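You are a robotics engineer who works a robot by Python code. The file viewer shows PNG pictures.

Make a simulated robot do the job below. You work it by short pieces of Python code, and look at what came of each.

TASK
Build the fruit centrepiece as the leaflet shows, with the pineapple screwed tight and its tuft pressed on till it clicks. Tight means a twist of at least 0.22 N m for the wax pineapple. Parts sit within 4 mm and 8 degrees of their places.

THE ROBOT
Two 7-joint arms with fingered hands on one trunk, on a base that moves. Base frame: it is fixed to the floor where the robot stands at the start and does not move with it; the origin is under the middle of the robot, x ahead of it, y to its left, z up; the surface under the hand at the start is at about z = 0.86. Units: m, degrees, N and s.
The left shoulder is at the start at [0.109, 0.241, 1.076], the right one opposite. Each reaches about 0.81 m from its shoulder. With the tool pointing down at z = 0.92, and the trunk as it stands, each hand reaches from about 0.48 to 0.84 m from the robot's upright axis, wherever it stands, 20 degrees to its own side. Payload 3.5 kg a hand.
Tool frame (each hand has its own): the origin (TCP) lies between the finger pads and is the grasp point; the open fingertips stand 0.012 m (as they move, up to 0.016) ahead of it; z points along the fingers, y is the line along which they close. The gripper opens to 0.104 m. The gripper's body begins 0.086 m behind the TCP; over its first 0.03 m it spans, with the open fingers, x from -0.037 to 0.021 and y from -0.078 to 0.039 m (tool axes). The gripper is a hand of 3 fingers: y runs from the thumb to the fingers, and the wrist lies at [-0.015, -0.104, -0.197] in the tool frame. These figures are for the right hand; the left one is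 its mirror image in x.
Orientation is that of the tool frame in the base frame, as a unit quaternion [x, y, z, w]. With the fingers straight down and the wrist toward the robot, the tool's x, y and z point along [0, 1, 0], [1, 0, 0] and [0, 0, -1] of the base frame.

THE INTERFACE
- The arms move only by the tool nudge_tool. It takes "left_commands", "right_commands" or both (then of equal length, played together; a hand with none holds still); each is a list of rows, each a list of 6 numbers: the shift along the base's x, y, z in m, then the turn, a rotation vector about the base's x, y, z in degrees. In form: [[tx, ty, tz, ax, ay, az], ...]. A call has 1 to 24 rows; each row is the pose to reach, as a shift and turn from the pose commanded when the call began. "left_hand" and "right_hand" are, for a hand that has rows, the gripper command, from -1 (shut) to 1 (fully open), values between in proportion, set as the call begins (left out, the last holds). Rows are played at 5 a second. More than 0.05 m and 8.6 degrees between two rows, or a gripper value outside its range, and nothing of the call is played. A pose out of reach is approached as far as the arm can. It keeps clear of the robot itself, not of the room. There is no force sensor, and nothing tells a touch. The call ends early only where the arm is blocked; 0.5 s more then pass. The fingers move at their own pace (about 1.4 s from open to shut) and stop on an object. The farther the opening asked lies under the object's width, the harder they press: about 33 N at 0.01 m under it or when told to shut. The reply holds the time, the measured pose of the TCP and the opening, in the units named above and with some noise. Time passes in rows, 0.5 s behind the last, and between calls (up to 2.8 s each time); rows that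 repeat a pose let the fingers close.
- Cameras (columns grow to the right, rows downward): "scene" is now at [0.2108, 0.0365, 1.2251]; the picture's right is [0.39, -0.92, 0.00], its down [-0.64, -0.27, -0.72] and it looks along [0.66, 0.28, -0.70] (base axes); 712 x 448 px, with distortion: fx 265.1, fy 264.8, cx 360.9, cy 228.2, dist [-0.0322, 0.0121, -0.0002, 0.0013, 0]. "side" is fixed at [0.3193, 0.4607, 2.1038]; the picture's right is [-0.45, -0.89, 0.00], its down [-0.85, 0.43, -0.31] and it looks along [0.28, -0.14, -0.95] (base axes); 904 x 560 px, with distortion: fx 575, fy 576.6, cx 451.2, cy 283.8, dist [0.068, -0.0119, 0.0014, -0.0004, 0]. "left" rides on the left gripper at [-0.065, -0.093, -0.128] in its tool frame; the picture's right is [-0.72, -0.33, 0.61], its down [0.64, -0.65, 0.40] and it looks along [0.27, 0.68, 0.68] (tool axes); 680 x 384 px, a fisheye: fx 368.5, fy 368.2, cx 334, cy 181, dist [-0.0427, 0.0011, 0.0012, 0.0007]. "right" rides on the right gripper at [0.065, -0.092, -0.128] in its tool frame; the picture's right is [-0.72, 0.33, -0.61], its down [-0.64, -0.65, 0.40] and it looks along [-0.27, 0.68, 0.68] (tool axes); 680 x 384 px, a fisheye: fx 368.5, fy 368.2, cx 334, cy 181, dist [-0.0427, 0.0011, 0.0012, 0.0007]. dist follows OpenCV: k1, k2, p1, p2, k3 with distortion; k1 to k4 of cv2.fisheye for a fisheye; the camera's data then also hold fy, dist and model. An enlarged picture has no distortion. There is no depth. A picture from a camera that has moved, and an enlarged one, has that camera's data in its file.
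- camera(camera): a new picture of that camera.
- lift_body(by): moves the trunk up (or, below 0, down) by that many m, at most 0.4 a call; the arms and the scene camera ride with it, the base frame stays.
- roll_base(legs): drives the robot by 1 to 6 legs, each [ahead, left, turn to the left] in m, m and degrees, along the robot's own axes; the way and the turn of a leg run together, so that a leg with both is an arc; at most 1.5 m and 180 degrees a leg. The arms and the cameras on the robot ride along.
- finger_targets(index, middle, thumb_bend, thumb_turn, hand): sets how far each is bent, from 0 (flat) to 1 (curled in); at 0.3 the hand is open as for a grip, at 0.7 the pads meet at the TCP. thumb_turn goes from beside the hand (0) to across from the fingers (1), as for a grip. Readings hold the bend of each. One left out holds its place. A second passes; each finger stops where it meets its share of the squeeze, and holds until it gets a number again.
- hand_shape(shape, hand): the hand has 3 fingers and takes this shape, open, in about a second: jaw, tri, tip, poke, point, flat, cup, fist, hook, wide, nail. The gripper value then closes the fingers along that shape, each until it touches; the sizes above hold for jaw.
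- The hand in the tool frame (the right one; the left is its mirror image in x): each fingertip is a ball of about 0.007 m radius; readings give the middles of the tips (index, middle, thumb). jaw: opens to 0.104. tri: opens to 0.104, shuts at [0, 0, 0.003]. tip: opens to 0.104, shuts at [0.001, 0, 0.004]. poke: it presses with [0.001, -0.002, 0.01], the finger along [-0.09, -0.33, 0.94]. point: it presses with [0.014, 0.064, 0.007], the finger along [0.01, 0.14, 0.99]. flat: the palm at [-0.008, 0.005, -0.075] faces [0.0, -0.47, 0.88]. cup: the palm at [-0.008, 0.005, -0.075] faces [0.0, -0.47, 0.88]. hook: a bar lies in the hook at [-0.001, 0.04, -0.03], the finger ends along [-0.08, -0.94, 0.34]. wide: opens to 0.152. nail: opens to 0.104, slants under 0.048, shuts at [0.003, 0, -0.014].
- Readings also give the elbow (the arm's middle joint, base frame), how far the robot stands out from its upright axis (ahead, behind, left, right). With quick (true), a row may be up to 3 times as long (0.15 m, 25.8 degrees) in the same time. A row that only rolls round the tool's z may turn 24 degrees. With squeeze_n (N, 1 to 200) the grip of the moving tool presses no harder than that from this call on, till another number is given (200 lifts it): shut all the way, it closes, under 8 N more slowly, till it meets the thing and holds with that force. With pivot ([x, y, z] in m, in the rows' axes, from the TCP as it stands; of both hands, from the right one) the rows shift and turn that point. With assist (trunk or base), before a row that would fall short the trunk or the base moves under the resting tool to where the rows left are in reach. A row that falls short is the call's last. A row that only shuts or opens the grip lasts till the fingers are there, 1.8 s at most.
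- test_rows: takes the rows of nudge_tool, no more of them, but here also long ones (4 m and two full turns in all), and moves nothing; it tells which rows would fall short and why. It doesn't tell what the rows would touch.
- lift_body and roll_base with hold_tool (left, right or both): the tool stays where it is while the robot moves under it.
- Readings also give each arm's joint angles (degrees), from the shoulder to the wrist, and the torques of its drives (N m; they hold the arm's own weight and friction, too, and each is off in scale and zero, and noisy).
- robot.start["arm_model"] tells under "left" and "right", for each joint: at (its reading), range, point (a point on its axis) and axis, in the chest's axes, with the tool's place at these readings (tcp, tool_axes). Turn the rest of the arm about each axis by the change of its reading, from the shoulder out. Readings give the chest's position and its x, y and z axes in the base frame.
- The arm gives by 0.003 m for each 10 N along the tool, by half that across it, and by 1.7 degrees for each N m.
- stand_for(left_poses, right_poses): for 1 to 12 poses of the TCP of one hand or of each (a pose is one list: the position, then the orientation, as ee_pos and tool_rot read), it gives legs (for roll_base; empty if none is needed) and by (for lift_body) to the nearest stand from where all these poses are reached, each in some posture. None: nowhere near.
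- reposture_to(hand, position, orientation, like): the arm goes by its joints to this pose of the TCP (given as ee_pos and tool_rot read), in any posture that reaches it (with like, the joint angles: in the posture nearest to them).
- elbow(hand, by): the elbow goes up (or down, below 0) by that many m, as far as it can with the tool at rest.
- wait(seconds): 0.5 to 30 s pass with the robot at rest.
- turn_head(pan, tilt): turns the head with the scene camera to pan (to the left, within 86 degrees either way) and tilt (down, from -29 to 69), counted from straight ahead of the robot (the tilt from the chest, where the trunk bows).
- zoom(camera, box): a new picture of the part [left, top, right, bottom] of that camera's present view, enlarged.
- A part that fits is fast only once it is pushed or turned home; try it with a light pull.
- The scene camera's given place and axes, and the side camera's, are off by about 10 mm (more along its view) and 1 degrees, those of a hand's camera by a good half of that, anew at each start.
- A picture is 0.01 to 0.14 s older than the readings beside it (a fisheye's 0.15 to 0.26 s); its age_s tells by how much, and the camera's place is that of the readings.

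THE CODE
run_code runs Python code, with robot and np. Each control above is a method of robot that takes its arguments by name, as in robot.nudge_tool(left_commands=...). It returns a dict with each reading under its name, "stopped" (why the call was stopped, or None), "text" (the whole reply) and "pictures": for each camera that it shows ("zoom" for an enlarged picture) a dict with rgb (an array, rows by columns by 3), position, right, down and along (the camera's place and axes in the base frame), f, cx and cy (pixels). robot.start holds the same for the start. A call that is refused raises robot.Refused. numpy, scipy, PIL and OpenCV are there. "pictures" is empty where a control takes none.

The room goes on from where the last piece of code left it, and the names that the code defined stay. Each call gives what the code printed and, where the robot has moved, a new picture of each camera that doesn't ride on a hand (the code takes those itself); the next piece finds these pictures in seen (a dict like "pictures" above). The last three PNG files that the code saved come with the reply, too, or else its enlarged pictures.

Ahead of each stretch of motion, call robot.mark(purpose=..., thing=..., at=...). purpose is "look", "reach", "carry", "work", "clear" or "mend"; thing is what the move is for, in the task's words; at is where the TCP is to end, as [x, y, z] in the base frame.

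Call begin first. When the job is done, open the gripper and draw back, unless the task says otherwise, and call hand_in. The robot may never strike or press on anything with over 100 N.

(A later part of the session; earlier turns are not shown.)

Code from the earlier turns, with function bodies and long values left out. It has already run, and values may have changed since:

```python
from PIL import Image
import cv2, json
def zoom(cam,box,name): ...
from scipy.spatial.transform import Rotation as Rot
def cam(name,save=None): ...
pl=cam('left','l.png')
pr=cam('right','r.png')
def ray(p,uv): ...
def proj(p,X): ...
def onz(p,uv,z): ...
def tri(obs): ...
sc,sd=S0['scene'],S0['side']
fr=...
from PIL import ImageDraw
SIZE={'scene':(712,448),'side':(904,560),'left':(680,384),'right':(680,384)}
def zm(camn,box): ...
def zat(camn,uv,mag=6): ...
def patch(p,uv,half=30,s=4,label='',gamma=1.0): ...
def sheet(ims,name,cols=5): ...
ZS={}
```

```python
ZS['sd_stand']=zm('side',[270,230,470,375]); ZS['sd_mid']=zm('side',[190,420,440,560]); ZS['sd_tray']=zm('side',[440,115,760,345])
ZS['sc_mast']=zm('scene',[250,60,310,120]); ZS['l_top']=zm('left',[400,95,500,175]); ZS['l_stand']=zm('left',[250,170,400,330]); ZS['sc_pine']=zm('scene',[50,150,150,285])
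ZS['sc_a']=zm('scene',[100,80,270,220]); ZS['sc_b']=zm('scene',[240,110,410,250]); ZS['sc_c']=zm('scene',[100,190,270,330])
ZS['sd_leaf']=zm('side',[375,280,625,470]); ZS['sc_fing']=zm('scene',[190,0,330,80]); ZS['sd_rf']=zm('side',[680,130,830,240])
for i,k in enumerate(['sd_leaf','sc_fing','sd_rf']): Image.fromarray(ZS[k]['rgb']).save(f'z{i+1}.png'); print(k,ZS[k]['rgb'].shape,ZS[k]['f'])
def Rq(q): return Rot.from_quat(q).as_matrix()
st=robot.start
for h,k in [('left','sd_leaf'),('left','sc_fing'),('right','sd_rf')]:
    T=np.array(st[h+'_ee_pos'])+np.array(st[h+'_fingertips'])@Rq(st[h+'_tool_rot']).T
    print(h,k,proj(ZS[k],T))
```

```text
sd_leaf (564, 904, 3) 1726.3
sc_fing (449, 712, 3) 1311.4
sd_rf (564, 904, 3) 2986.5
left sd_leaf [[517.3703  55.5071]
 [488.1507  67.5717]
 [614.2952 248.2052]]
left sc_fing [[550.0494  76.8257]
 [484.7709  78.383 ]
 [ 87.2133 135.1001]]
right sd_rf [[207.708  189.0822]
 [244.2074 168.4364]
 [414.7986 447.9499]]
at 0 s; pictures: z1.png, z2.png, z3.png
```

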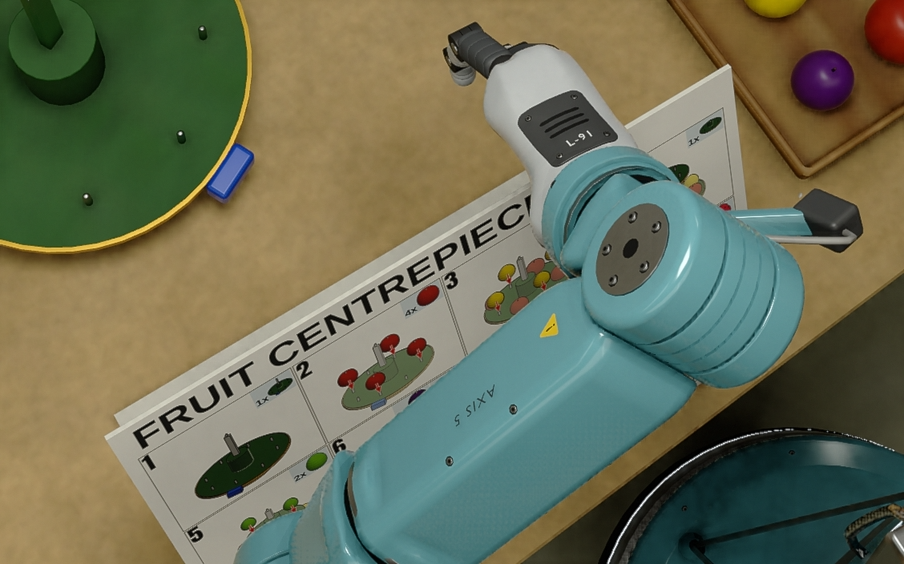

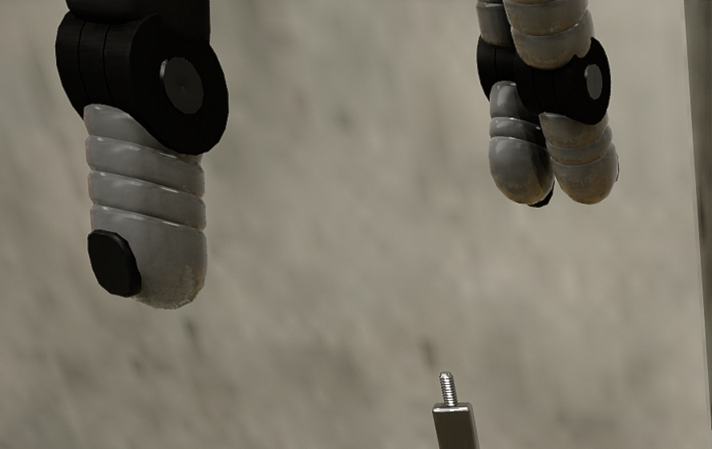

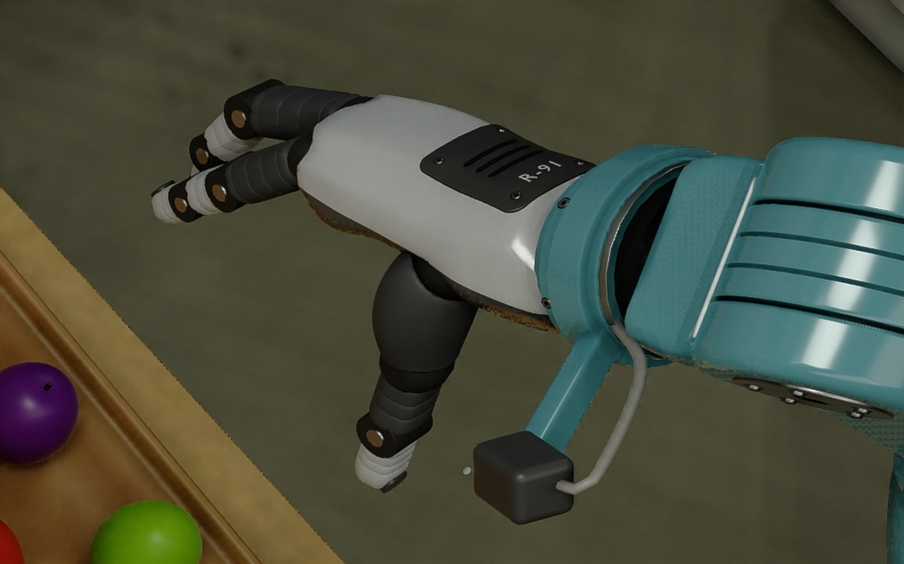

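```python
from scipy.optimize import least_squares
def refine_bright(p,uv,rad=4):
    im=p['rgb'].astype(float); x,y=int(round(uv[0])),int(round(uv[1]))
    w=im[y-rad:y+rad+1,x-rad:x+rad+1,2]; w=np.clip(w-(w.max()*0.55+w.min()*0.45),0,None)
    ys,xs=np.mgrid[y-rad:y+rad+1,x-rad:x+rad+1]
    return np.array([(w*xs).sum()/w.sum(),(w*ys).sum()/w.sum()])
OBS=[]
def add(k,name,uv,sig=1.0,bright=0):
    p=ZS[k]
    if bright: uv=refine_bright(p,uv,bright)
    OBS.append((k,name,np.array(uv,float),sig))
# top tier pins: t0 far-left.. naming by side view: a(up-left) b(up-right) c(down-right) d(down-left)
for n,u in zip('abcd',[(344,207),(482,219),(473,347),(333,335)]): add('sd_top','t'+n,u,0.7,4)
for n,u in zip('abcd',[(465,283),(514,403),(314,377),(264,246)]): add('r_top','t'+n,u,0.7,6)
for n,u in zip('bcd',[(351,204),(362,381),(157,438)]): add('l_top','t'+n,u,0.7,6)
for n,u in zip('1234',[(227,228),(229,228),(426,270),(396,269)]): pass
for n,u in zip('abcd',[(398,228),(428,229),(426,271),(396,269)]): add('sd_top','th'+n,u,1.2)
for n,u in zip('abcd',[(421,259),(432,284),(366,273),(356,247)]): add('r_top','th'+n,u,1.5)
for n,u in zip('abcd',[(187,247),(230,234),(231,290),(189,303)]): add('l_top','th'+n,u,1.5)
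# stand pins: s0 at the tab, counter-clockwise from above
for i,u in enumerate([(602,368),(630,232),(551,121),(415,98),(293,173),(259,307),(335,425),(479,450)]): add('sd_stand','s%d'%i,u,0.7,4)
for i,u in enumerate([(408,435),(443,216),(355,92)]): add('l_stand','s%d'%i,u,0.7,5)
# stems tips / calyx
for k,n,u in [('sd_tray1','A1',(612,80)),('sd_tray1','A2',(446,371)),('sd_tray1','P1',(839,388)),('sd_tray1','O1',(465.5,193.5)),
 ('sd_tray2','A3',(504,156)),('sd_tray2','A4',(490,388)),('sd_tray2','P2',(349,481)),('sd_tray2','O2',(144.5,219.5)),
 ('r_tray1','A1',(618,495)),('r_tray1','A2',(263,409)),('r_tray1','O1',(460.5,414)),
 ('r_tray2','A3',(603,343)),('r_tray2','A4',(352,434)),('r_tray2','P2',(160,358)),('r_tray2','O2',(427.5,125)),
 ('sc_tray1','A1',(622,154)),('sc_tray1','A2',(316,187)),('sc_tray1','O1',(426,153.5)),('sc_tray1','O2',(133,278.5)),
 ('sc_tray2','A3',(548,108)),('sc_tray2','A4',(393,229.5)),('sc_tray2','P2',(180,187)),('sc_tray2','P1',(705,84)),
 ('l_tray','A1',(289,166)),('l_tray','A2',(229,322)),('l_tray','A3',(565,271.5)),('l_tray','A4',(663,411)),('l_tray','P1',(576,171)),('l_tray','P2',(513,528)),('l_tray','O1',(216,261)),('l_tray','O2',(240,440.5))]:
    add(k,n,u,1.2)
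add('sd_stand','stud',(403,168),1.5); add('sc_mast','stud',(334,90),2)
add('sd_mid','pp',(765,376),0.7,4); add('sc_pine','pp',(267,281),1.0,4)
for i,u in enumerate([(327,222),(316,351),(202,419),(101,351),(116,222),(228,159)]): add('sd_mid','m%d'%i,u,0.7,4)
add('sc_pine','m0',(331,139),1.0,4); add('sc_pine','m1',(265,118),1.0,4)
add('sd_leaf','lfL',(105,437),1.5); add('sc_a','lfL',(116,33),1.5)
add('sd_leaf','lfR',(731,68),1.5); add('sc_b','lfR',(623,84),1.5); add('l_tray','lfR',(250,501),2)
add('sc_tray1','tc1',(540,35),2); add('l_tray','tc1',(119,183),2)
ZS['side0']=dict(sd,cam='side'); add('side0','tc1',(581,76),1)
FIX={}
for h in ['left','right']:
    T=np.array(st[h+'_ee_pos'])+np.array(st[h+'_fingertips'])@Rq(st[h+'_tool_rot']).T
    for n,t in zip(['i','m','t'],T): FIX[h+n]=(t,0.0015)
add('sc_fing','lefti',(586,170),5); add('sc_fing','leftm',(520,173),5); add('sc_fing','leftt',(158,258),8)
add('sd_rf','righti',(168,205),5); add('sd_rf','rightt',(377,470),5)
CAMS=['scene','side','left','right']
PRI={'scene':([.01,.01,.02],1.0),'side':([.01,.01,.02],1.0),'left':([.005,.005,.008],.6),'right':([.005,.005,.008],.6)}
def corr(p,D=None):
    D=DEL if D is None else D
    d=D[p['cam']]; R=np.stack([p['right'],p['down'],p['along']],1)
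    U,_,Vt=np.linalg.svd(R); R=U@Vt
    R2=R@Rot.from_rotvec(d[3:]).as_matrix()
    q=dict(p); q['position']=p['position']+R@d[:3]; q['right'],q['down'],q['along']=R2.T
    return q
DEL={c:np.zeros(6) for c in CAMS}
GROUPS=[['ta','tb','tc','td'],['tha','thb','thc','thd'],['s%d'%i for i in range(8)],['m%d'%i for i in range(6)],['A1','A2','A3','A4'],['P1','P2'],['O1','O2'],['lfL','lfR']]
def ba():
    names=sorted({o[1] for o in OBS})
    X0=[]
    for n in names:
        ob=[(corr(ZS[o[0]]),o[2]) for o in OBS if o[1]==n]
        X0.append(FIX[n][0] if n in FIX else tri(ob)[0] if len(ob)>1 else onz(ob[0][0],ob[0][1],0.89))
    idx={n:i for i,n in enumerate(names)}
    keys=sorted({o[0] for o in OBS})
    def f(x):
        D={c:x[6*i:6*i+6] for i,c in enumerate(CAMS)}; X=x[24:].reshape(-1,3); r=[]
        for k in keys:
            oo=[o for o in OBS if o[0]==k]
            pr_=np.atleast_2d(proj(corr(ZS[k],D),X[[idx[o[1]] for o in oo]]))
            r+=list(((pr_-np.array([o[2] for o in oo]))/np.array([o[3] for o in oo])[:,None]).ravel())
        for c in CAMS: r+=list(D[c][:3]/PRI[c][0])+list(D[c][3:]/np.radians(PRI[c][1]))
        for n,(t,s) in FIX.items():
            if n in idx: r+=list((X[idx[n]]-t)/s)
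        for g in GROUPS:
            z=X[[idx[n] for n in g],2]; r+=list((z-z.mean())/(0.0002 if g[0][0] in 'tsm' else 0.0005))
        return np.array(r)
    s=least_squares(f,np.r_[np.concatenate([DEL[c] for c in CAMS]),np.ravel(X0)],x_scale=0.01,loss='soft_l1',f_scale=2)
    for i,c in enumerate(CAMS): DEL[c]=s.x[6*i:6*i+6]
    P=dict(zip(names,s.x[24:].reshape(-1,3)))
    return P,s
P,s=ba()
for c in CAMS: print(c,DEL[c][:3],np.degrees(DEL[c][3:]))
for n in P: print(n,P[n],[ (o[0],np.round(proj(corr(ZS[o[0]]),P[n])-o[2],1).tolist()) for o in OBS if o[1]==n])
C=np.linalg.inv(s.jac.T@s.jac); print(np.sqrt(np.diag(C))[:30])
```

```text
scene [-0.0044 -0.011  -0.0101] [ 0.2504  0.2427 -0.5212]
side [ 0.0097 -0.0037 -0.0038] [ 0.0113  0.1356 -0.1674]
left [-0.0004 -0.0026  0.0145] [ 0.1389 -0.8663  0.0644]
right [ 0.0038 -0.003   0.0007] [-0.1897  0.3842 -0.271 ]
A1 [ 0.7816 -0.2495  0.9224] [('sd_tray1', [1.2, -0.1]), ('r_tray1', [0.2, -0.1]), ('sc_tray1', [-1.3, 0.2]), ('l_tray', [-0.4, -0.8])]
A2 [ 0.6893 -0.1055  0.9224] [('sd_tray1', [0.6, 0.2]), ('r_tray1', [0.5, 0.2]), ('sc_tray1', [-0.9, -0.1]), ('l_tray', [-0.4, -0.0])]
A3 [ 0.5542 -0.1877  0.9223] [('sd_tray2', [-0.8, 1.3]), ('r_tray2', [0.3, -0.7]), ('sc_tray2', [1.1, 0.0]), ('l_tray', [-0.1, -0.1])]
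A4 [ 0.4641 -0.122   0.9224] [('sd_tray2', [-0.9, 0.2]), ('r_tray2', [-0.5, -1.0]), ('sc_tray2', [2.0, 0.6]), ('l_tray', [-0.1, 0.5])]
O1 [ 0.767  -0.1669  0.9075] [('sd_tray1', [0.9, -0.4]), ('r_tray1', [-0.1, 0.4]), ('sc_tray1', [-1.5, -0.8]), ('l_tray', [0.2, -0.7])]
O2 [ 0.604  -0.0325  0.9078] [('sd_tray2', [-0.5, 0.2]), ('r_tray2', [0.2, 0.5]), ('sc_tray1', [-0.1, 0.2]), ('l_tray', [-0.1, -0.5])]
P1 [ 0.6072 -0.2612  0.9143] [('sd_tray1', [0.3, -0.1]), ('sc_tray2', [0.2, -0.6]), ('l_tray', [0.2, 0.9])]
P2 [ 0.4565 -0.0472  0.9144] [('sd_tray2', [-0.7, -0.1]), ('r_tray2', [-0.2, 0.3]), ('sc_tray2', [0.3, 0.2]), ('l_tray', [-0.1, -0.3])]
lefti [0.5097 0.236  1.197 ] [('sc_fing', [-0.0, 0.5])]
leftm [0.5108 0.2537 1.1955] [('sc_fing', [0.9, -0.7])]
leftt [0.3933 0.2418 1.1981] [('sc_fing', [-0.3, -1.0])]
lfL [0.4322 0.515  1.1258] [('sd_leaf', [0.0, -2.4]), ('sc_a', [-1.3, 0.5])]
lfR [0.4596 0.0962 1.126 ] [('sd_leaf', [-1.4, 0.4]), ('sc_b', [0.1, 0.2]), ('l_tray', [0.6, -0.7])]
m0 [0.4665 0.7429 0.9126] [('sd_mid', [0.2, 1.9]), ('sc_pine', [83.1, -55.8])]
m1 [0.4083 0.7719 0.9126] [('sd_mid', [0.2, 1.9]), ('sc_pine', [29.6, -1.8])]
m2 [0.4053 0.837  0.9126] [('sd_mid', [0.0, 0.0])]
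m3 [0.4596 0.8731 0.9126] [('sd_mid', [0.0, 0.0])]
m4 [0.518  0.844  0.9126] [('sd_mid', [0.0, 0.0])]
m5 [0.5217 0.7787 0.9126] [('sd_mid', [0.0, 0.0])]
pp [0.2968 0.5599 0.9463] [('sd_mid', [-0.4, -7.9]), ('sc_pine', [-2.7, 2.5])]
righti [ 0.5889 -0.1949  1.1553] [('sd_rf', [0.8, 0.9])]
rightt [ 0.471  -0.2007  1.1567] [('sd_rf', [-1.9, -2.8])]
s0 [0.6187 0.3953 0.932 ] [('sd_stand', [0.1, 0.1]), ('l_stand', [-0.1, -0.1])]
s1 [0.6814 0.3488 0.932 ] [('sd_stand', [0.1, -0.0]), ('l_stand', [-0.1, 0.0])]
s2 [0.7591 0.3603 0.9321] [('sd_stand', [-0.0, -0.3]), ('l_stand', [0.1, 0.3])]
s3 [0.8059 0.4233 0.932 ] [('sd_stand', [0.0, 0.0])]
s4 [0.7946 0.5007 0.932 ] [('sd_stand', [0.0, 0.0])]
s5 [0.7317 0.5475 0.932 ] [('sd_stand', [0.0, 0.0])]
s6 [0.6542 0.536  0.932 ] [('sd_stand', [0.0, 0.0])]
s7 [0.6075 0.473  0.932 ] [('sd_stand', [0.0, 0.0])]
stud [0.7085 0.4454 1.0961] [('sd_stand', [0.6, -2.0]), ('sc_mast', [-1.9, 0.8])]
ta [0.7857 0.1726 0.8825] [('sd_top', [0.0, -0.0]), ('r_top', [-0.0, 0.0])]
tb [0.7574 0.1266 0.8825] [('sd_top', [0.2, -0.2]), ('r_top', [0.1, -0.1]), ('l_top', [-0.1, 0.3])]
tc [0.7114 0.1548 0.8824] [('sd_top', [0.2, -0.1]), ('r_top', [-0.2, 0.1]), ('l_top', [-0.2, -0.1])]
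tc1 [ 1.0347 -0.2852  0.8588] [('sc_tray1', [-2.2, -0.2]), ('l_tray', [2.7, -1.0]), ('side0', [0.4, -0.9])]
td [0.7398 0.2007 0.8825] [('sd_top', [-0.0, -0.4]), ('r_top', [-0.1, 0.1]), ('l_top', [0.1, 0.2])]
tha [0.7589 0.1636 0.9095] [('sd_top', [0.2, -0.1]), ('r_top', [0.5, -0.8]), ('l_top', [0.3, 0.6])]
thb [0.7531 0.154  0.9096] [('sd_top', [-0.3, 1.2]), ('r_top', [0.4, 0.8]), ('l_top', [-0.6, -0.7])]
thc [0.7384 0.1628 0.9096] [('sd_top', [-1.1, 0.6]), ('r_top', [0.0, 0.1]), ('l_top', [0.7, -0.8])]
thd [0.7443 0.1722 0.9095] [('sd_top', [-0.2, -0.0]), ('r_top', [-0.3, -0.7]), ('l_top', [0.6, -0.6])]
[0.0022 0.0019 0.0019 0.0036 0.0041 0.004  0.0058 0.004  0.0066 0.0035 0.0046 0.0052 0.0024 0.0013 0.0022 0.004  0.0041 0.004  0.0023 0.0022 0.0019 0.0047
 0.0046 0.0046 0.0036 0.0032 0.0033 0.0031 0.002  0.0033]
at 0 s; pictures: none, as the robot has not moved
```

```python
OBS=[o for o in OBS if not(o[0]=='sc_pine' and o[1][0]=='m')]
add('sc_pine','m1',(331,139),1.0,4); add('sc_pine','m2',(265,118),1.0,4)
P,s=ba()
for c in CAMS: print(c,DEL[c][:3],np.degrees(DEL[c][3:]))
for n in P: print(n,P[n],[ (o[0],np.round(proj(corr(ZS[o[0]]),P[n])-o[2],1).tolist()) for o in OBS if o[1]==n])
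for g in GROUPS[:4]:
    X=np.array([P[n] for n in g]); c=X.mean(0); print(g[0],c,np.linalg.norm(X-c,axis=1),np.degrees(np.arctan2(X[:,1]-c[1],X[:,0]-c[0])))
```

```text
scene [-0.0027 -0.0115 -0.0127] [-0.0763  0.0446 -0.5981]
side [ 0.0034 -0.0021 -0.0003] [ 0.085   0.4805 -0.1822]
left [ 0.0003 -0.0035  0.0156] [ 0.0639 -0.6816  0.0691]
right [ 0.0048 -0.0014  0.0025] [-0.2183  0.3161 -0.3293]
A1 [ 0.7817 -0.2515  0.9206] [('sd_tray1', [0.0, 0.4]), ('r_tray1', [0.2, -0.1]), ('sc_tray1', [0.0, 0.3]), ('l_tray', [-0.6, -0.6])]
A2 [ 0.6894 -0.1074  0.9206] [('sd_tray1', [0.4, 0.3]), ('r_tray1', [0.2, -0.1]), ('sc_tray1', [-0.0, -0.1]), ('l_tray', [-0.5, 0.1])]
A3 [ 0.5543 -0.1901  0.9206] [('sd_tray2', [-0.4, 0.7]), ('r_tray2', [0.6, -0.4]), ('sc_tray2', [0.2, 0.3]), ('l_tray', [-0.0, -0.1])]
A4 [ 0.464  -0.1245  0.9206] [('sd_tray2', [0.3, -0.4]), ('r_tray2', [-0.3, -0.7]), ('sc_tray2', [0.3, 0.3]), ('l_tray', [0.0, 0.6])]
O1 [ 0.7672 -0.1689  0.9054] [('sd_tray1', [0.0, -0.0]), ('r_tray1', [-0.3, 0.5]), ('sc_tray1', [-0.2, -0.8]), ('l_tray', [0.0, -0.5])]
O2 [ 0.6041 -0.0344  0.9056] [('sd_tray2', [-0.6, 0.2]), ('r_tray2', [-0.0, 0.4]), ('sc_tray1', [0.4, 0.2]), ('l_tray', [-0.2, -0.1])]
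P1 [ 0.6073 -0.2638  0.9126] [('sd_tray1', [0.3, -0.5]), ('sc_tray2', [-0.2, 0.0]), ('l_tray', [0.3, 0.9])]
P2 [ 0.4564 -0.0494  0.9124] [('sd_tray2', [0.4, -0.4]), ('r_tray2', [-0.1, 0.4]), ('sc_tray2', [-0.4, -0.4]), ('l_tray', [-0.0, -0.1])]
lefti [0.5098 0.2359 1.1969] [('sc_fing', [-0.2, 0.4])]
leftm [0.5108 0.2537 1.1955] [('sc_fing', [0.9, -0.9])]
leftt [0.3933 0.2419 1.1984] [('sc_fing', [0.2, 0.0])]
lfL [0.431  0.5155 1.1258] [('sd_leaf', [0.0, 1.2]), ('sc_a', [0.7, -0.4])]
lfR [0.4598 0.0954 1.1257] [('sd_leaf', [0.5, -0.6]), ('sc_b', [-0.7, 0.1]), ('l_tray', [0.1, -0.7])]
m0 [0.471  0.7457 0.888 ] [('sd_mid', [-0.0, 0.0])]
m1 [0.4119 0.7753 0.888 ] [('sd_mid', [-0.0, -0.0]), ('sc_pine', [-0.0, 0.1])]
m2 [0.408  0.8416 0.888 ] [('sd_mid', [-0.0, -0.1]), ('sc_pine', [-0.2, 0.1])]
m3 [0.4631 0.8781 0.888 ] [('sd_mid', [-0.0, 0.0])]
m4 [0.5224 0.8484 0.888 ] [('sd_mid', [-0.0, 0.0])]
m5 [0.5261 0.7823 0.888 ] [('sd_mid', [-0.0, 0.0])]
pp [0.2944 0.56   0.9465] [('sd_mid', [-0.0, -0.0]), ('sc_pine', [-0.1, 0.1])]
righti [ 0.5889 -0.1949  1.1553] [('sd_rf', [0.9, 0.6])]
rightt [ 0.471  -0.2006  1.1567] [('sd_rf', [-1.6, -3.0])]
s0 [0.6189 0.394  0.9297] [('sd_stand', [0.0, 0.1]), ('l_stand', [-0.0, -0.1])]
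s1 [0.6816 0.3473 0.9297] [('sd_stand', [0.1, -0.1]), ('l_stand', [-0.1, 0.1])]
s2 [0.7591 0.3587 0.9298] [('sd_stand', [0.0, -0.4]), ('l_stand', [0.1, 0.3])]
s3 [0.8057 0.4216 0.9297] [('sd_stand', [-0.0, 0.0])]
s4 [0.7944 0.4989 0.9297] [('sd_stand', [-0.0, 0.0])]
s5 [0.7317 0.5457 0.9297] [('sd_stand', [-0.0, 0.0])]
s6 [0.6543 0.5343 0.9297] [('sd_stand', [-0.0, 0.0])]
s7 [0.6078 0.4715 0.9297] [('sd_stand', [-0.0, 0.0])]
stud [0.7075 0.4455 1.0946] [('sd_stand', [-0.1, 0.2]), ('sc_mast', [0.2, -0.1])]
ta [0.7856 0.1708 0.8804] [('sd_top', [-0.1, 0.0]), ('r_top', [0.0, 0.1])]
tb [0.7573 0.1248 0.8804] [('sd_top', [0.1, -0.0]), ('r_top', [0.1, -0.0]), ('l_top', [-0.0, 0.1])]
tc [0.7114 0.153  0.8803] [('sd_top', [0.2, 0.0]), ('r_top', [-0.2, 0.1]), ('l_top', [-0.2, -0.2])]
tc1 [ 1.0351 -0.2867  0.8557] [('sc_tray1', [-0.5, -0.4]), ('l_tray', [2.1, -0.0]), ('side0', [-0.3, -0.3])]
td [0.7397 0.199  0.8804] [('sd_top', [-0.1, -0.2]), ('r_top', [-0.0, 0.1]), ('l_top', [0.1, 0.1])]
tha [0.759  0.1619 0.9074] [('sd_top', [0.3, -0.2]), ('r_top', [0.5, -0.8]), ('l_top', [0.3, 0.6])]
thb [0.7531 0.1524 0.9074] [('sd_top', [-0.3, 1.1]), ('r_top', [0.3, 0.8]), ('l_top', [-0.6, -0.7])]
thc [0.7385 0.1612 0.9074] [('sd_top', [-1.0, 0.5]), ('r_top', [0.0, 0.1]), ('l_top', [0.7, -0.7])]
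thd [0.7444 0.1705 0.9073] [('sd_top', [-0.2, -0.1]), ('r_top', [-0.3, -0.7]), ('l_top', [0.6, -0.5])]
ta [0.7485 0.1619 0.8804] [0.0382 0.0381 0.0382 0.0381] [  13.4499  -76.6606 -166.5473  103.346 ]
tha [0.7487 0.1615 0.9074] [0.0102 0.0101 0.0102 0.01  ] [   2.449   -64.3891 -178.1288  115.7925]
s0 [0.7067 0.4465 0.9297] [0.1023 0.1023 0.1023 0.1021 0.1022 0.1023 0.1022 0.102 ] [-149.0951 -104.1997  -59.1585  -14.0929   30.8533   75.8588  120.8171  165.8137]
m0 [0.4671 0.8119 0.888 ] [0.0663 0.0662 0.0661 0.0663 0.0662 0.0661] [ -86.6352 -146.4831  153.3058   93.4121   33.4291  -26.6583]
at 0 s; pictures: none, as the robot has not moved
```

```python
ZS['scene0']=dict(sc,cam='scene')
cs=corr(ZS['side0']); cc=corr(ZS['scene0'])
ZT=0.857
for n,u in dict(t1=(581,76),t2=(771,283),t3=(59,394),e1=(620,393),e2=(420,548),e3=(137,560)).items(): print(n,onz(cs,u,ZT))
for n,u in dict(a=(0,283),b=(270,385),c=(440,437),leafBR=(358,373),leafBL=(123,284),back=(393,266)).items(): print(n,onz(cc,u,ZT))
print('base front',onz(cs,(560,465),0.3),onz(cs,(600,428),0.3),onz(cs,(660,435),0.3),onz(cs,(548,490),0.3))
def zon(p,uv,xy):
    d=ray(p,uv);o=p['position']; t=np.dot(np.array(xy)-o[:2],d[:2])/np.dot(d[:2],d[:2]); X=o+t*d; return X[2],np.linalg.norm(X[:2]-xy)
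ls=corr(ZS['l_stand']); lt=corr(ZS['l_top']); ss=corr(ZS['sd_stand'])
for i,u in enumerate([(440,447),(473,232),(383,108)]): print('pin base',zon(ls,u,P['s%d'%i][:2]))
for n,u in zip('bcd',[(371,231),(381,406),(179,461)]): print('tpin base',zon(lt,u,P['t'+n][:2]))
def circ(c,r,z,n=120):
    a=np.linspace(0,2*np.pi,n); return np.c_[c[0]+r*np.cos(a),c[1]+r*np.sin(a),np.full(n,z)]
def overlay(p,curves,name,gamma=0.7,pts=None):
    q=corr(p); im=(255*(p['rgb']/255.)**gamma).astype(np.uint8).copy()
    for C_ in curves:
        uv=np.atleast_2d(proj(q,C_)); cv2.polylines(im,[np.round(uv*16).astype(np.int32)],False,(0,255,255),1,cv2.LINE_AA,4)
    if pts is not None:
        for uv in np.atleast_2d(proj(q,pts)): cv2.circle(im,tuple(np.round(uv*16).astype(int)),40,(255,0,255),1,cv2.LINE_AA,4)
    Image.fromarray(im).save(name)
def fitcirc(c,obs,r0,z0):
    def f(x):
        return np.concatenate([np.linalg.norm(np.atleast_2d(onz(corr(ZS[k]),u,x[1]))[:,:2]-c[:2],axis=1)-x[0] for k,u in obs])
    s=least_squares(f,[r0,z0]); return s.x,np.abs(s.fun).max()
CS=np.mean([P['s%d'%i] for i in range(8)],0); CT=np.mean([P['t'+n] for n in 'abcd'],0); CM=np.mean([P['m%d'%i] for i in range(6)],0)
print('hub top',fitcirc(CS,[('sd_stand',[(379,245),(492,245),(435,191),(435,298)]),('l_stand',[(209,260),(170,212),(170,350)])],.03,.98))
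print('hub bot',fitcirc(CS,[('sd_stand',[(504,276),(450,331)]),('l_stand',[(326,315),(258,411)])],.03,.91))
print('plate',fitcirc(CS,[('sd_stand',[(210,290),(690,275),(455,57),(440,517)]),('l_stand',[(549,290),(380,37),(480,530)])],.14,.91))
print('mid hub top',fitcirc(CM,[('sd_mid',[(151,292),(241,283),(201,240),(191,335)]),('sc_pine',[(308,58),(370,28),(325,66)])],.025,.92))
print('mid plate',fitcirc(CM,[('sd_mid',[(57,305),(396,272),(243,112),(210,466)]),('sc_pine',[(239,150),(320,184)])],.1,.87))
print('top hub top',fitcirc(CT,[('sd_top',[(372,250),(450,250),(411,214),(411,286)]),('l_top',[(155,285),(266,252),(225,217),(195,321)])],.015,.91))
print('top plate',fitcirc(CT,[('sd_top',[(263,292),(550,292),(407,159),(405,425)]),('l_top',[(81,405),(496,290),(345,164),(240,541)])],.05,.87))
mp=corr(ZS['sc_mast']); print('mast top',zon(mp,(342,139),CS[:2]))
print('mid hole',onz(corr(ZS['sd_mid']),[(191,269),(215,286),(201,305),(176,289)],0.92))
z1=zm('side',[345,262,385,300]); Image.fromarray(z1['rgb']).save('z1.png'); ZS['sd_mast']=z1
```

```text
t1 [ 1.0331 -0.2862  0.857 ]
t2 [ 0.3617 -0.3837  0.857 ]
t3 [0.8296 1.0997 0.857 ]
e1 [0.3009 0.0495 0.857 ]
e2 [0.2226 0.5611 0.857 ]
e3 [0.4535 1.0488 0.857 ]
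a [0.1953 0.7094 0.857 ]
b [0.256  0.1852 0.857 ]
c [ 0.2907 -0.0293  0.857 ]
leafBR [0.316  0.0862 0.857 ]
leafBL [0.2789 0.5149 0.857 ]
back [0.5066 0.101  0.857 ]
base front [0.1925 0.1402 0.3   ] [ 0.2305 -0.022   0.3   ] [ 0.1343 -0.1728  0.3   ] [0.1486 0.2067 0.3   ]
pin base (np.float64(0.9115148046371944), np.float64(9.053927365387266e-05))
pin base (np.float64(0.911646451936736), np.float64(0.0004734638382520812))
pin base (np.float64(0.9121301539295925), np.float64(0.00043033093339111476))
tpin base (np.float64(0.8680358492669648), np.float64(0.00020201870687115126))
tpin base (np.float64(0.868551281706794), np.float64(4.336116211869448e-05))
tpin base (np.float64(0.8682338684714819), np.float64(0.00017319206761579615))
hub top (array([0.0297, 0.9767]), np.float64(0.0006697984387905205))
hub bot (array([0.0297, 0.911 ]), np.float64(0.00023426156833070144))
plate (array([0.1324, 0.9106]), np.float64(0.00038751534824754685))
mid hub top (array([0.0243, 0.9196]), np.float64(0.00189489014551205))
mid plate (array([0.092, 0.868]), np.float64(0.0007665574171985962))
top hub top (array([0.0148, 0.9075]), np.float64(0.000480378028874396))
top plate (array([0.056 , 0.8676]), np.float64(0.00048296278027826905))
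mast top (np.float64(1.0821332353742388), np.float64(0.0008011007923913015))
mid hole [[0.4768 0.8107 0.92  ]
 [0.4632 0.8024 0.92  ]
 [0.4576 0.8123 0.92  ]
 [0.471  0.8212 0.92  ]]
at 0 s; pictures: z1.png
```

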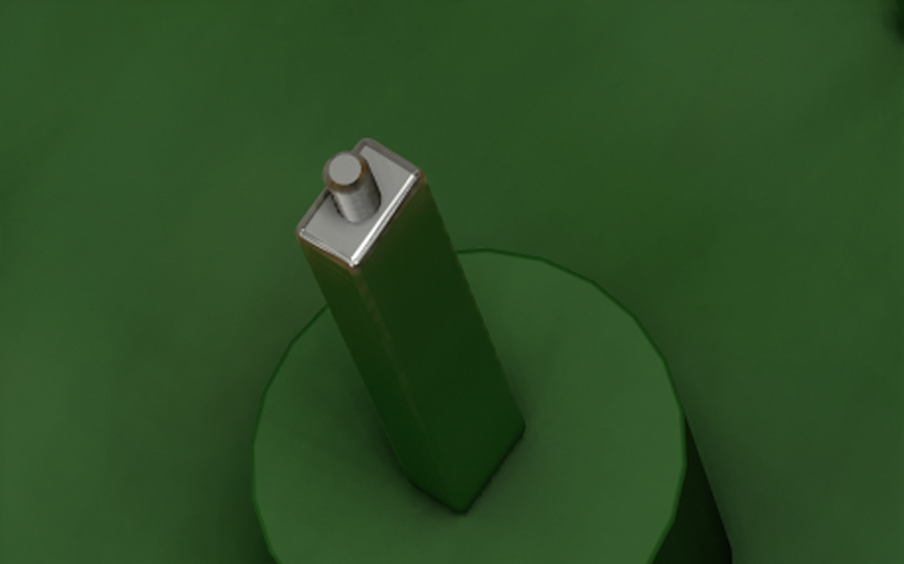

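```python
import time
z1=zoom('side',[520,340,904,560],'z1.png'); z2=zoom('scene',[0,250,330,448],'z2.png'); z3=zoom('side',[0,340,330,560],'z3.png')
def qdown(yaw):
    return (Rot.from_euler('z',yaw,degrees=True)*Rot.from_quat([0.70711,0.70711,0,0])).as_quat().tolist()
for nm,poses in dict(tray=[[0.78,-0.25,0.89]+qdown(-20),[0.456,-0.05,0.89]+qdown(0),[0.53,-0.27,0.89]+qdown(-20)],
   stand=[[0.794,0.5,0.94]+qdown(80),[0.62,0.39,0.94]+qdown(60),[0.73,0.545,0.94]+qdown(20)],
   both=[[0.78,-0.25,0.89]+qdown(-20),[0.456,-0.05,0.89]+qdown(0),[0.794,0.5,0.94]+qdown(80),[0.62,0.39,0.94]+qdown(60),[0.73,0.545,0.94]+qdown(20)]).items():
    for h in ['left','right']:
        r=robot.stand_for(**{h+'_poses':poses}); print(nm,h,r['text'])
```

```text
tray left legs: [[0.075, -0.45, 0.0]]
by: -0.1
tray right legs: [[0.075, 0.0, 0.0]]
by: 0.0
stand left legs: [[0.15, 0.15, 0.0], [0.0, 0.0, -15.0]]
by: 0.1
stand right legs: [[0.15, 0.3, 0.0], [0.0, 0.0, 60.0]]
by: 0.2
both left legs: [[0.15, 0.225, 0.0], [0.0, 0.0, -90.0]]
by: 0.2
both right legs: [[0.15, 0.225, 0.0], [0.0, 0.0, 60.0]]
by: 0.2
at 0 s; pictures: scene, side, z1.png, z2.png, z3.png
```

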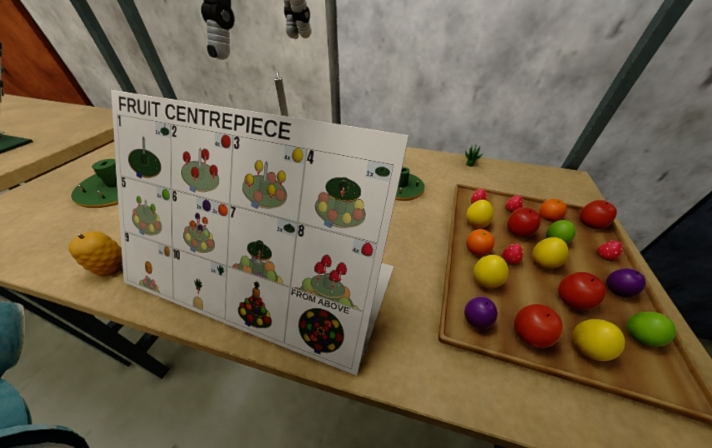

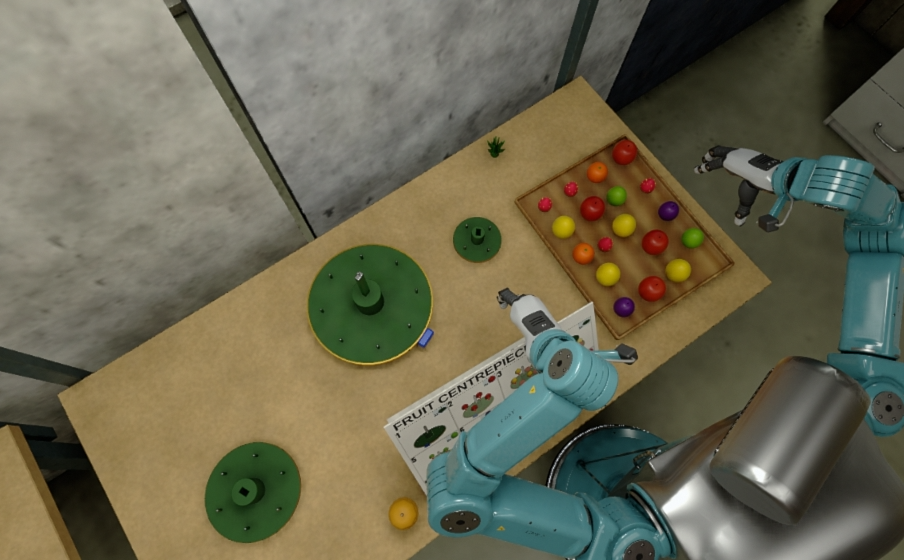

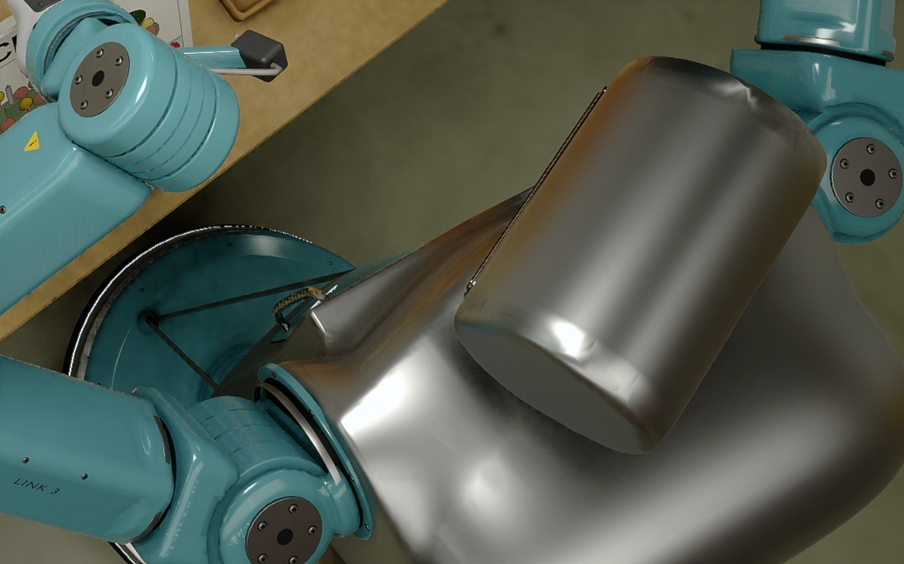

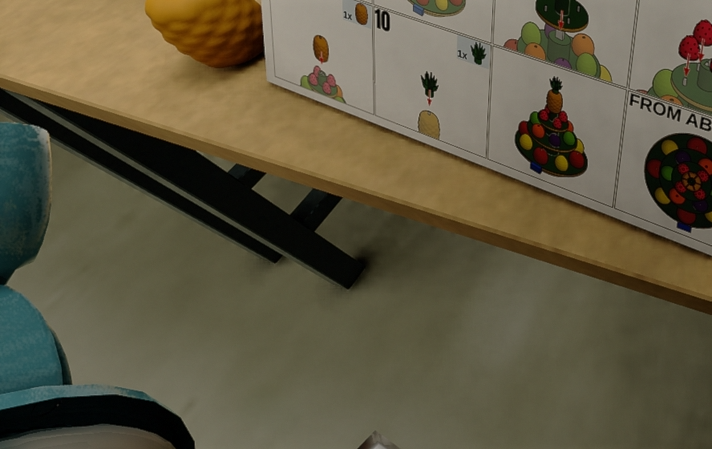

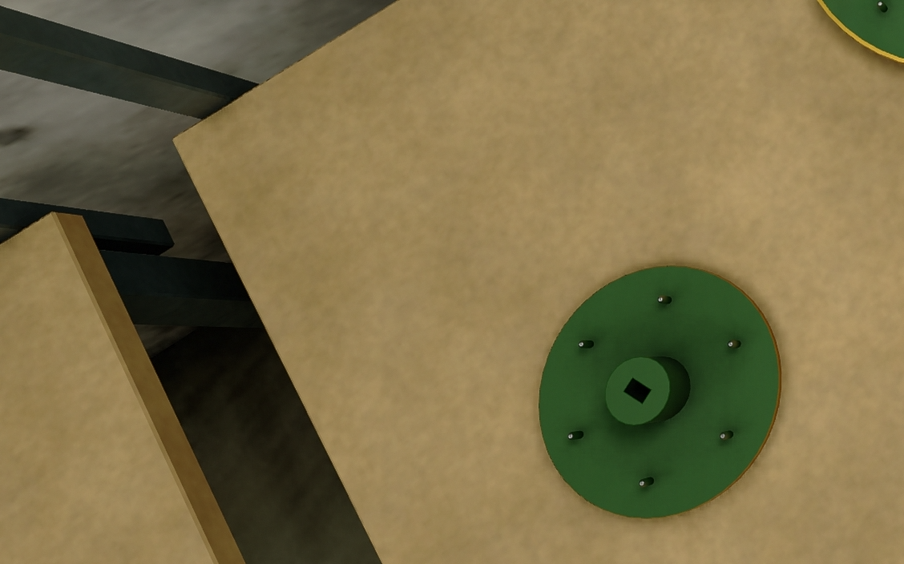

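```python
z=zm('side',[600,410,750,520]); Image.fromarray((255*(z['rgb']/255.)**0.6).astype(np.uint8)).save('z1.png'); ZS['sd_body']=z
a=zm('side',[520,340,904,560]); b=zm('scene',[0,250,330,448])
print(tri([(corr(a),(312,312)),(corr(b),(378,432))]))
print('leg feet',onz(corr(b),[(350,288),(275,262)],0))
r=robot.test_rows(right_commands=[[0.05,0,-0.1,0,0,0],[0.3,0,-0.2,0,0,0]]); print(r)
AM=robot.start['arm_model']
def fk(h,q,full=False):
    m=AM[h]; R=np.eye(3); t=np.zeros(3); pts=[]; axs=[]
    for i in range(7):
        p=np.array(m['point'][i]); a=np.array(m['axis'][i]); a=a/np.linalg.norm(a)
        pts.append(R@p+t); axs.append(R@a)
        Ri=Rot.from_rotvec(a*np.radians(q[i]-m['at'][i])).as_matrix()
        t=R@(p-Ri@p)+t; R=R@Ri
    Rt=R@np.array(m['tool_axes']).T; pt=R@np.array(m['tcp'])+t
    return (pt,Rt,np.array(pts),np.array(axs)) if full else (pt,Rt)
for h in ['left','right']:
    p,R,pts,axs=fk(h,np.zeros(7),True); print(h,p,R,pts,axs,sep='\n')
    p,R=fk(h,AM[h]['at']); Rc=np.array(st['chest axes']).T; print(Rc@R)
```

```text
(array([0.1857, 0.1343, 1.0638]), array([0.0013, 0.0013]))
leg feet [[0.1925 0.9467 0.    ]
 [0.1646 1.1296 0.    ]]
{'stopped': None, 'text': 'right hand would fall short: row 2 (row 2: the arm is stretched; short by 0.046 m and 0.0 degrees; no clear posture reaches the last pose from here; it does with the base 0.1 m ahead and 0.0 to the left; it does with the tool turned by [0.0, -30.0, 0.0] degrees about the base axes; with assist the robot looks for a place from which the rows are in reach)\nright fingertips at the last pose, as now bent (base frame): [[0.888, -0.196, 0.956], [0.889, -0.213, 0.955], [0.771, -0.202, 0.957]]', 'right hand would fall short': 'row 2 (row 2: the arm is stretched; short by 0.046 m and 0.0 degrees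; no clear posture reaches the last pose from here; it does with the base 0.1 m ahead and 0.0 to the left; it does with the tool turned by [0.0, -30.0, 0.0] degrees about the base axes; with assist the robot looks for a place from which the rows are in reach)', 'right fingertips at the last pose, as now bent (base frame)': [[0.888, -0.196, 0.956], [0.889, -0.213, 0.955], [0.771, -0.202, 0.957]], 'pictures': {}}
left
[-0.0154  0.2254 -0.8004]
[[-0.0001  0.7987 -0.6019]
 [ 1.      0.0001 -0.    ]
 [ 0.     -0.6019 -0.7987]]
[[ 0.02    0.1735  0.    ]
 [ 0.02    0.2405  0.    ]
 [ 0.02    0.2405 -0.0905]
 [ 0.0487  0.2405 -0.3016]
 [ 0.0199  0.2405 -0.3907]
 [ 0.0199  0.2405 -0.58  ]
 [ 0.0199  0.2405 -0.6351]]
[[ 0.     -1.      0.    ]
 [ 1.      0.     -0.    ]
 [ 0.      0.      1.    ]
 [ 0.0001 -1.     -0.0001]
 [ 0.0001 -0.0001  1.    ]
 [ 0.0001 -1.     -0.    ]
 [-0.      0.      1.    ]]
[[-0.0008  1.     -0.0009]
 [ 1.      0.0008 -0.0003]
 [-0.0003 -0.0009 -1.    ]]
right
[-0.0153 -0.2255 -0.8004]
[[-0.0001  0.7986 -0.602 ]
 [ 1.     -0.     -0.0001]
 [-0.     -0.602  -0.7986]]
[[ 0.02   -0.1735  0.    ]
 [ 0.02   -0.2405  0.    ]
 [ 0.02   -0.2405 -0.0905]
 [ 0.0487 -0.2405 -0.3017]
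 [ 0.02   -0.2405 -0.3908]
 [ 0.02   -0.2406 -0.58  ]
 [ 0.0201 -0.2406 -0.635 ]]
[[ 0.     -1.      0.    ]
 [-1.      0.      0.    ]
 [-0.0001 -0.0001 -1.    ]
 [-0.     -1.      0.0001]
 [-0.0001 -0.0001 -1.    ]
 [ 0.0001 -1.      0.0001]
 [-0.0001 -0.0001 -1.    ]]
[[ 0.0001  1.     -0.0005]
 [ 1.     -0.0002 -0.0003]
 [-0.0002 -0.0005 -1.    ]]
at 0 s; pictures: scene, side, z1.png
```

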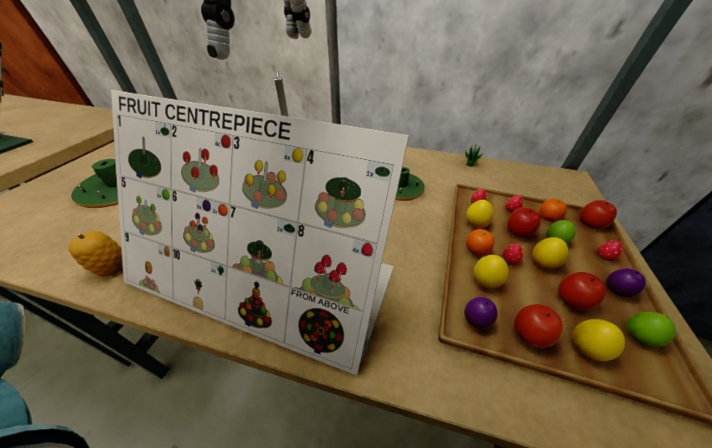

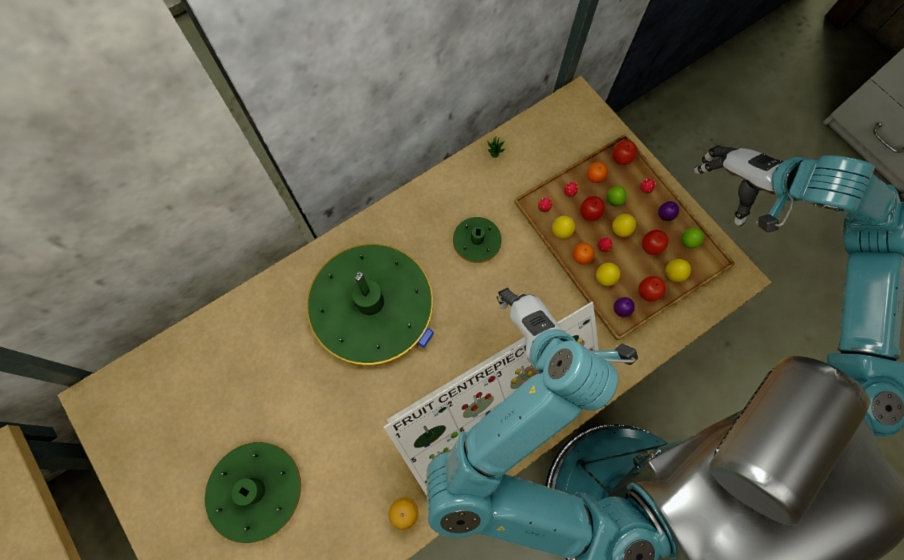

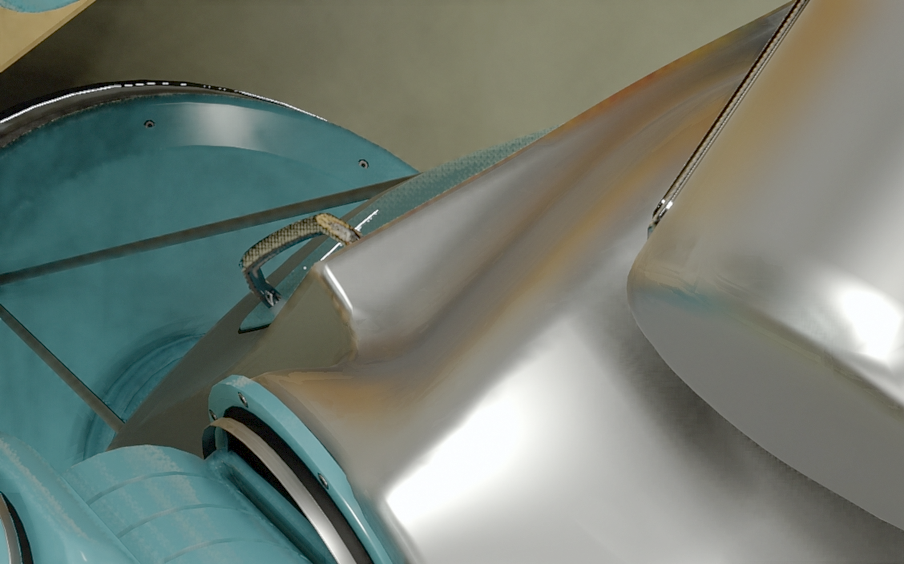

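```python
from scipy.spatial import ConvexHull
from scipy.ndimage import map_coordinates, gaussian_filter
def fruit_mask(rgb,kind):
    hsv=cv2.cvtColor(rgb,cv2.COLOR_RGB2HSV_FULL).astype(float); H=hsv[...,0]*360/256; S=hsv[...,1]/255; V=hsv[...,2]/255
    if kind=='A': return ((H<14)|(H>345))&(S>0.55)&(V>0.08)
    if kind=='S': return ((H<5)|(H>330))&(S>0.5)&(V>0.08)
    if kind=='O': return (H>10)&(H<32)&(S>0.86)&(V>0.2)
    if kind=='L': return (H>42)&(H<62)&(S>0.78)&(V>0.2)
    if kind=='G': return (H>70)&(H<110)&(S>0.7)&(V>0.1)
    if kind=='P': return (H>255)&(H<310)&(S>0.45)&(V>0.05)
TT=np.sin(np.linspace(-np.pi/2,np.pi/2,41)); AA=np.linspace(0,2*np.pi,48,endpoint=False)
def surf(sh):
    a,c,n,k=sh
    r=a*np.clip(1-np.abs(TT)**n,0,1)**(1/n)*(1+k*TT)
    return np.stack([np.outer(r,np.cos(AA)),np.outer(r,np.sin(AA)),np.outer(c*TT,np.ones_like(AA))],-1).reshape(-1,3)
def pproj(q,X):
    R=np.stack([q['right'],q['down'],q['along']],1); c=(X-q['position'])@R
    return c[:,:2]/c[:,2:]*q['f']+[q['cx'],q['cy']]
def edges(p,q,S3,kind,srch=10,N=72):
    uv=pproj(q,S3); th=np.linspace(0,2*np.pi,N,endpoint=False); nn=np.c_[np.cos(th),np.sin(th)]
    key='m_'+kind
    if key not in p: p[key]=gaussian_filter(cv2.morphologyEx(fruit_mask(p['rgb'],kind).astype(np.uint8),cv2.MORPH_CLOSE,np.ones((5,5),np.uint8)).astype(float),0.8)
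    m=p[key]; H,W=m.shape; E=[];Nn=[]
    for n in nn:
        e=uv[np.argmax(uv@n)]; ts=np.arange(-srch,srch+.01,0.5); pts=e+ts[:,None]*n
        if pts.min()<1 or pts[:,0].max()>W-2 or pts[:,1].max()>H-2: continue
        v=map_coordinates(m,[pts[:,1],pts[:,0]],order=1)
        ii=np.where((v[:-1]>=.5)&(v[1:]<.5))[0]
        if len(ii)==0: continue
        i=ii[-1]; t=ts[i]+0.5*(v[i]-.5)/(v[i]-v[i+1]); E.append(e+t*n); Nn.append(n)
    return np.array(E).reshape(-1,2),np.array(Nn).reshape(-1,2)
FR={}
for k,v in fr.items():
    ob=[(corr(dict(p,cam=c)),u) for p,c,u in zip([sd,sc,pr,pl],['side','scene','right','left'],v) if u is not None]
    FR[k]=tri(ob)[0]
SH={'A':[.028,.028,2,0],'L':[.025,.028,2,0],'G':[.021,.024,2,0],'O':[.023,.022,2,0],'P':[.021,.024,2,0],'S':[.015,.019,2,-.2]}
keys=['sd_tray1','sd_tray2','r_tray1','r_tray2','sc_tray1','sc_tray2','l_tray']
for kind in 'ALGOPS':
    nm=[k for k in FR if k[0]==kind]
    for srch in [12,6,4]:
        data=[]
        for j,n in enumerate(nm):
            for k in keys:
                q=corr(ZS[k]); E,Nn=edges(ZS[k],q,surf(SH[kind])+FR[n],kind,srch)
                if len(E)>10: data.append((j,q,E,Nn))
        def f(x):
            S3=surf(x[:4]); r=[]
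            for j,q,E,Nn in data:
                uv=pproj(q,S3+[x[5+2*j],x[6+2*j],x[4]]); r.append((E*Nn).sum(1)-(uv@Nn.T).max(0))
            return np.concatenate(r)
        s=least_squares(f,np.r_[SH[kind],np.mean([FR[n][2] for n in nm]),np.ravel([FR[n][:2] for n in nm])],x_scale=[.01,.01,1,1]+[.01]*(1+2*len(nm)),loss='cauchy',f_scale=0.8)
        SH[kind]=s.x[:4]
        for j,n in enumerate(nm): FR[n]=np.r_[s.x[5+2*j:7+2*j],s.x[4]]
    print(kind,SH[kind],'rms',np.median(np.abs(s.fun)),'top',s.x[4]+s.x[1],'bot',s.x[4]-s.x[1],{n:FR[n].round(4).tolist() for n in nm})
def outline(q,S3):
    uv=pproj(q,S3); h=ConvexHull(uv); return uv[np.r_[h.vertices,h.vertices[0]]]
for i,k in enumerate(['sc_tray1','r_tray1']):
    im=ZS[k]['rgb'].copy(); q=corr(ZS[k])
    for n in FR: cv2.polylines(im,[np.round(outline(q,surf(SH[n[0]])+FR[n])*16).astype(np.int32)],False,(0,255,255),1,cv2.LINE_AA,4)
    Image.fromarray(im).save(f'z{i+1}.png')
```

```text
A [ 0.0267  0.03    2.4084 -0.0232] rms 0.6391647227433808 top 0.9186022263073759 bot 0.8585628622674046 {'A1': [0.7815, -0.2515, 0.8886], 'A2': [0.6898, -0.1074, 0.8886], 'A3': [0.5547, -0.1905, 0.8886], 'A4': [0.4643, -0.1244, 0.8886]}
L [ 0.0242  0.0245  2.4166 -0.2502] rms 0.5855337767175293 top 0.9211462857384194 bot 0.872186709443719 {'L1': [0.6789, -0.0241, 0.8967], 'L2': [0.621, -0.1504, 0.8967], 'L3': [0.5358, -0.0556, 0.8967], 'L4': [0.4744, -0.199, 0.8967]}
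code18:15: RuntimeWarning: divide by zero encountered in power
  r=a*np.clip(1-np.abs(TT)**n,0,1)**(1/n)*(1+k*TT)
numpy/_core/numeric.py:995: RuntimeWarning: invalid value encountered in multiply
  return multiply(a.ravel()[:, newaxis], b.ravel()[newaxis, :], out)
code18:18: RuntimeWarning: invalid value encountered in matmul
  R=np.stack([q['right'],q['down'],q['along']],1); c=(X-q['position'])@R
code18:19: RuntimeWarning: invalid value encountered in divide
  return c[:,:2]/c[:,2:]*q['f']+[q['cx'],q['cy']]
G [ 0.0211  0.023   2.3534 -0.1599] rms 0.43318226268741 top 0.9114565014599373 bot 0.8654100120411626 {'G1': [0.6932, -0.176, 0.8884], 'G2': [0.5262, -0.2736, 0.8884]}
O [ 0.0238  0.0225  2.5009 -0.0715] rms 0.4039275065111383 top 0.9060714711437463 bot 0.8609789683853559 {'O1': [0.7672, -0.1688, 0.8835], 'O2': [0.6041, -0.0342, 0.8835]}
P [ 0.0199  0.0209  2.3193 -0.0173] rms 0.5161970802413975 top 0.9077984707068953 bot 0.8659444931872655 {'P1': [0.6073, -0.2634, 0.8869], 'P2': [0.4561, -0.0487, 0.8869]}
S [ 0.0143  0.0196  2.2723 -0.3346] rms 0.48308826755973655 top 0.902183371067962 bot 0.8630608099414993 {'S1': [0.7594, -0.0935, 0.8826], 'S2': [0.7519, -0.0187, 0.8826], 'S3': [0.6858, -0.2597, 0.8826], 'S4': [0.603, -0.0928, 0.8826]}
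at 0 s; pictures: z1.png, z2.png
```

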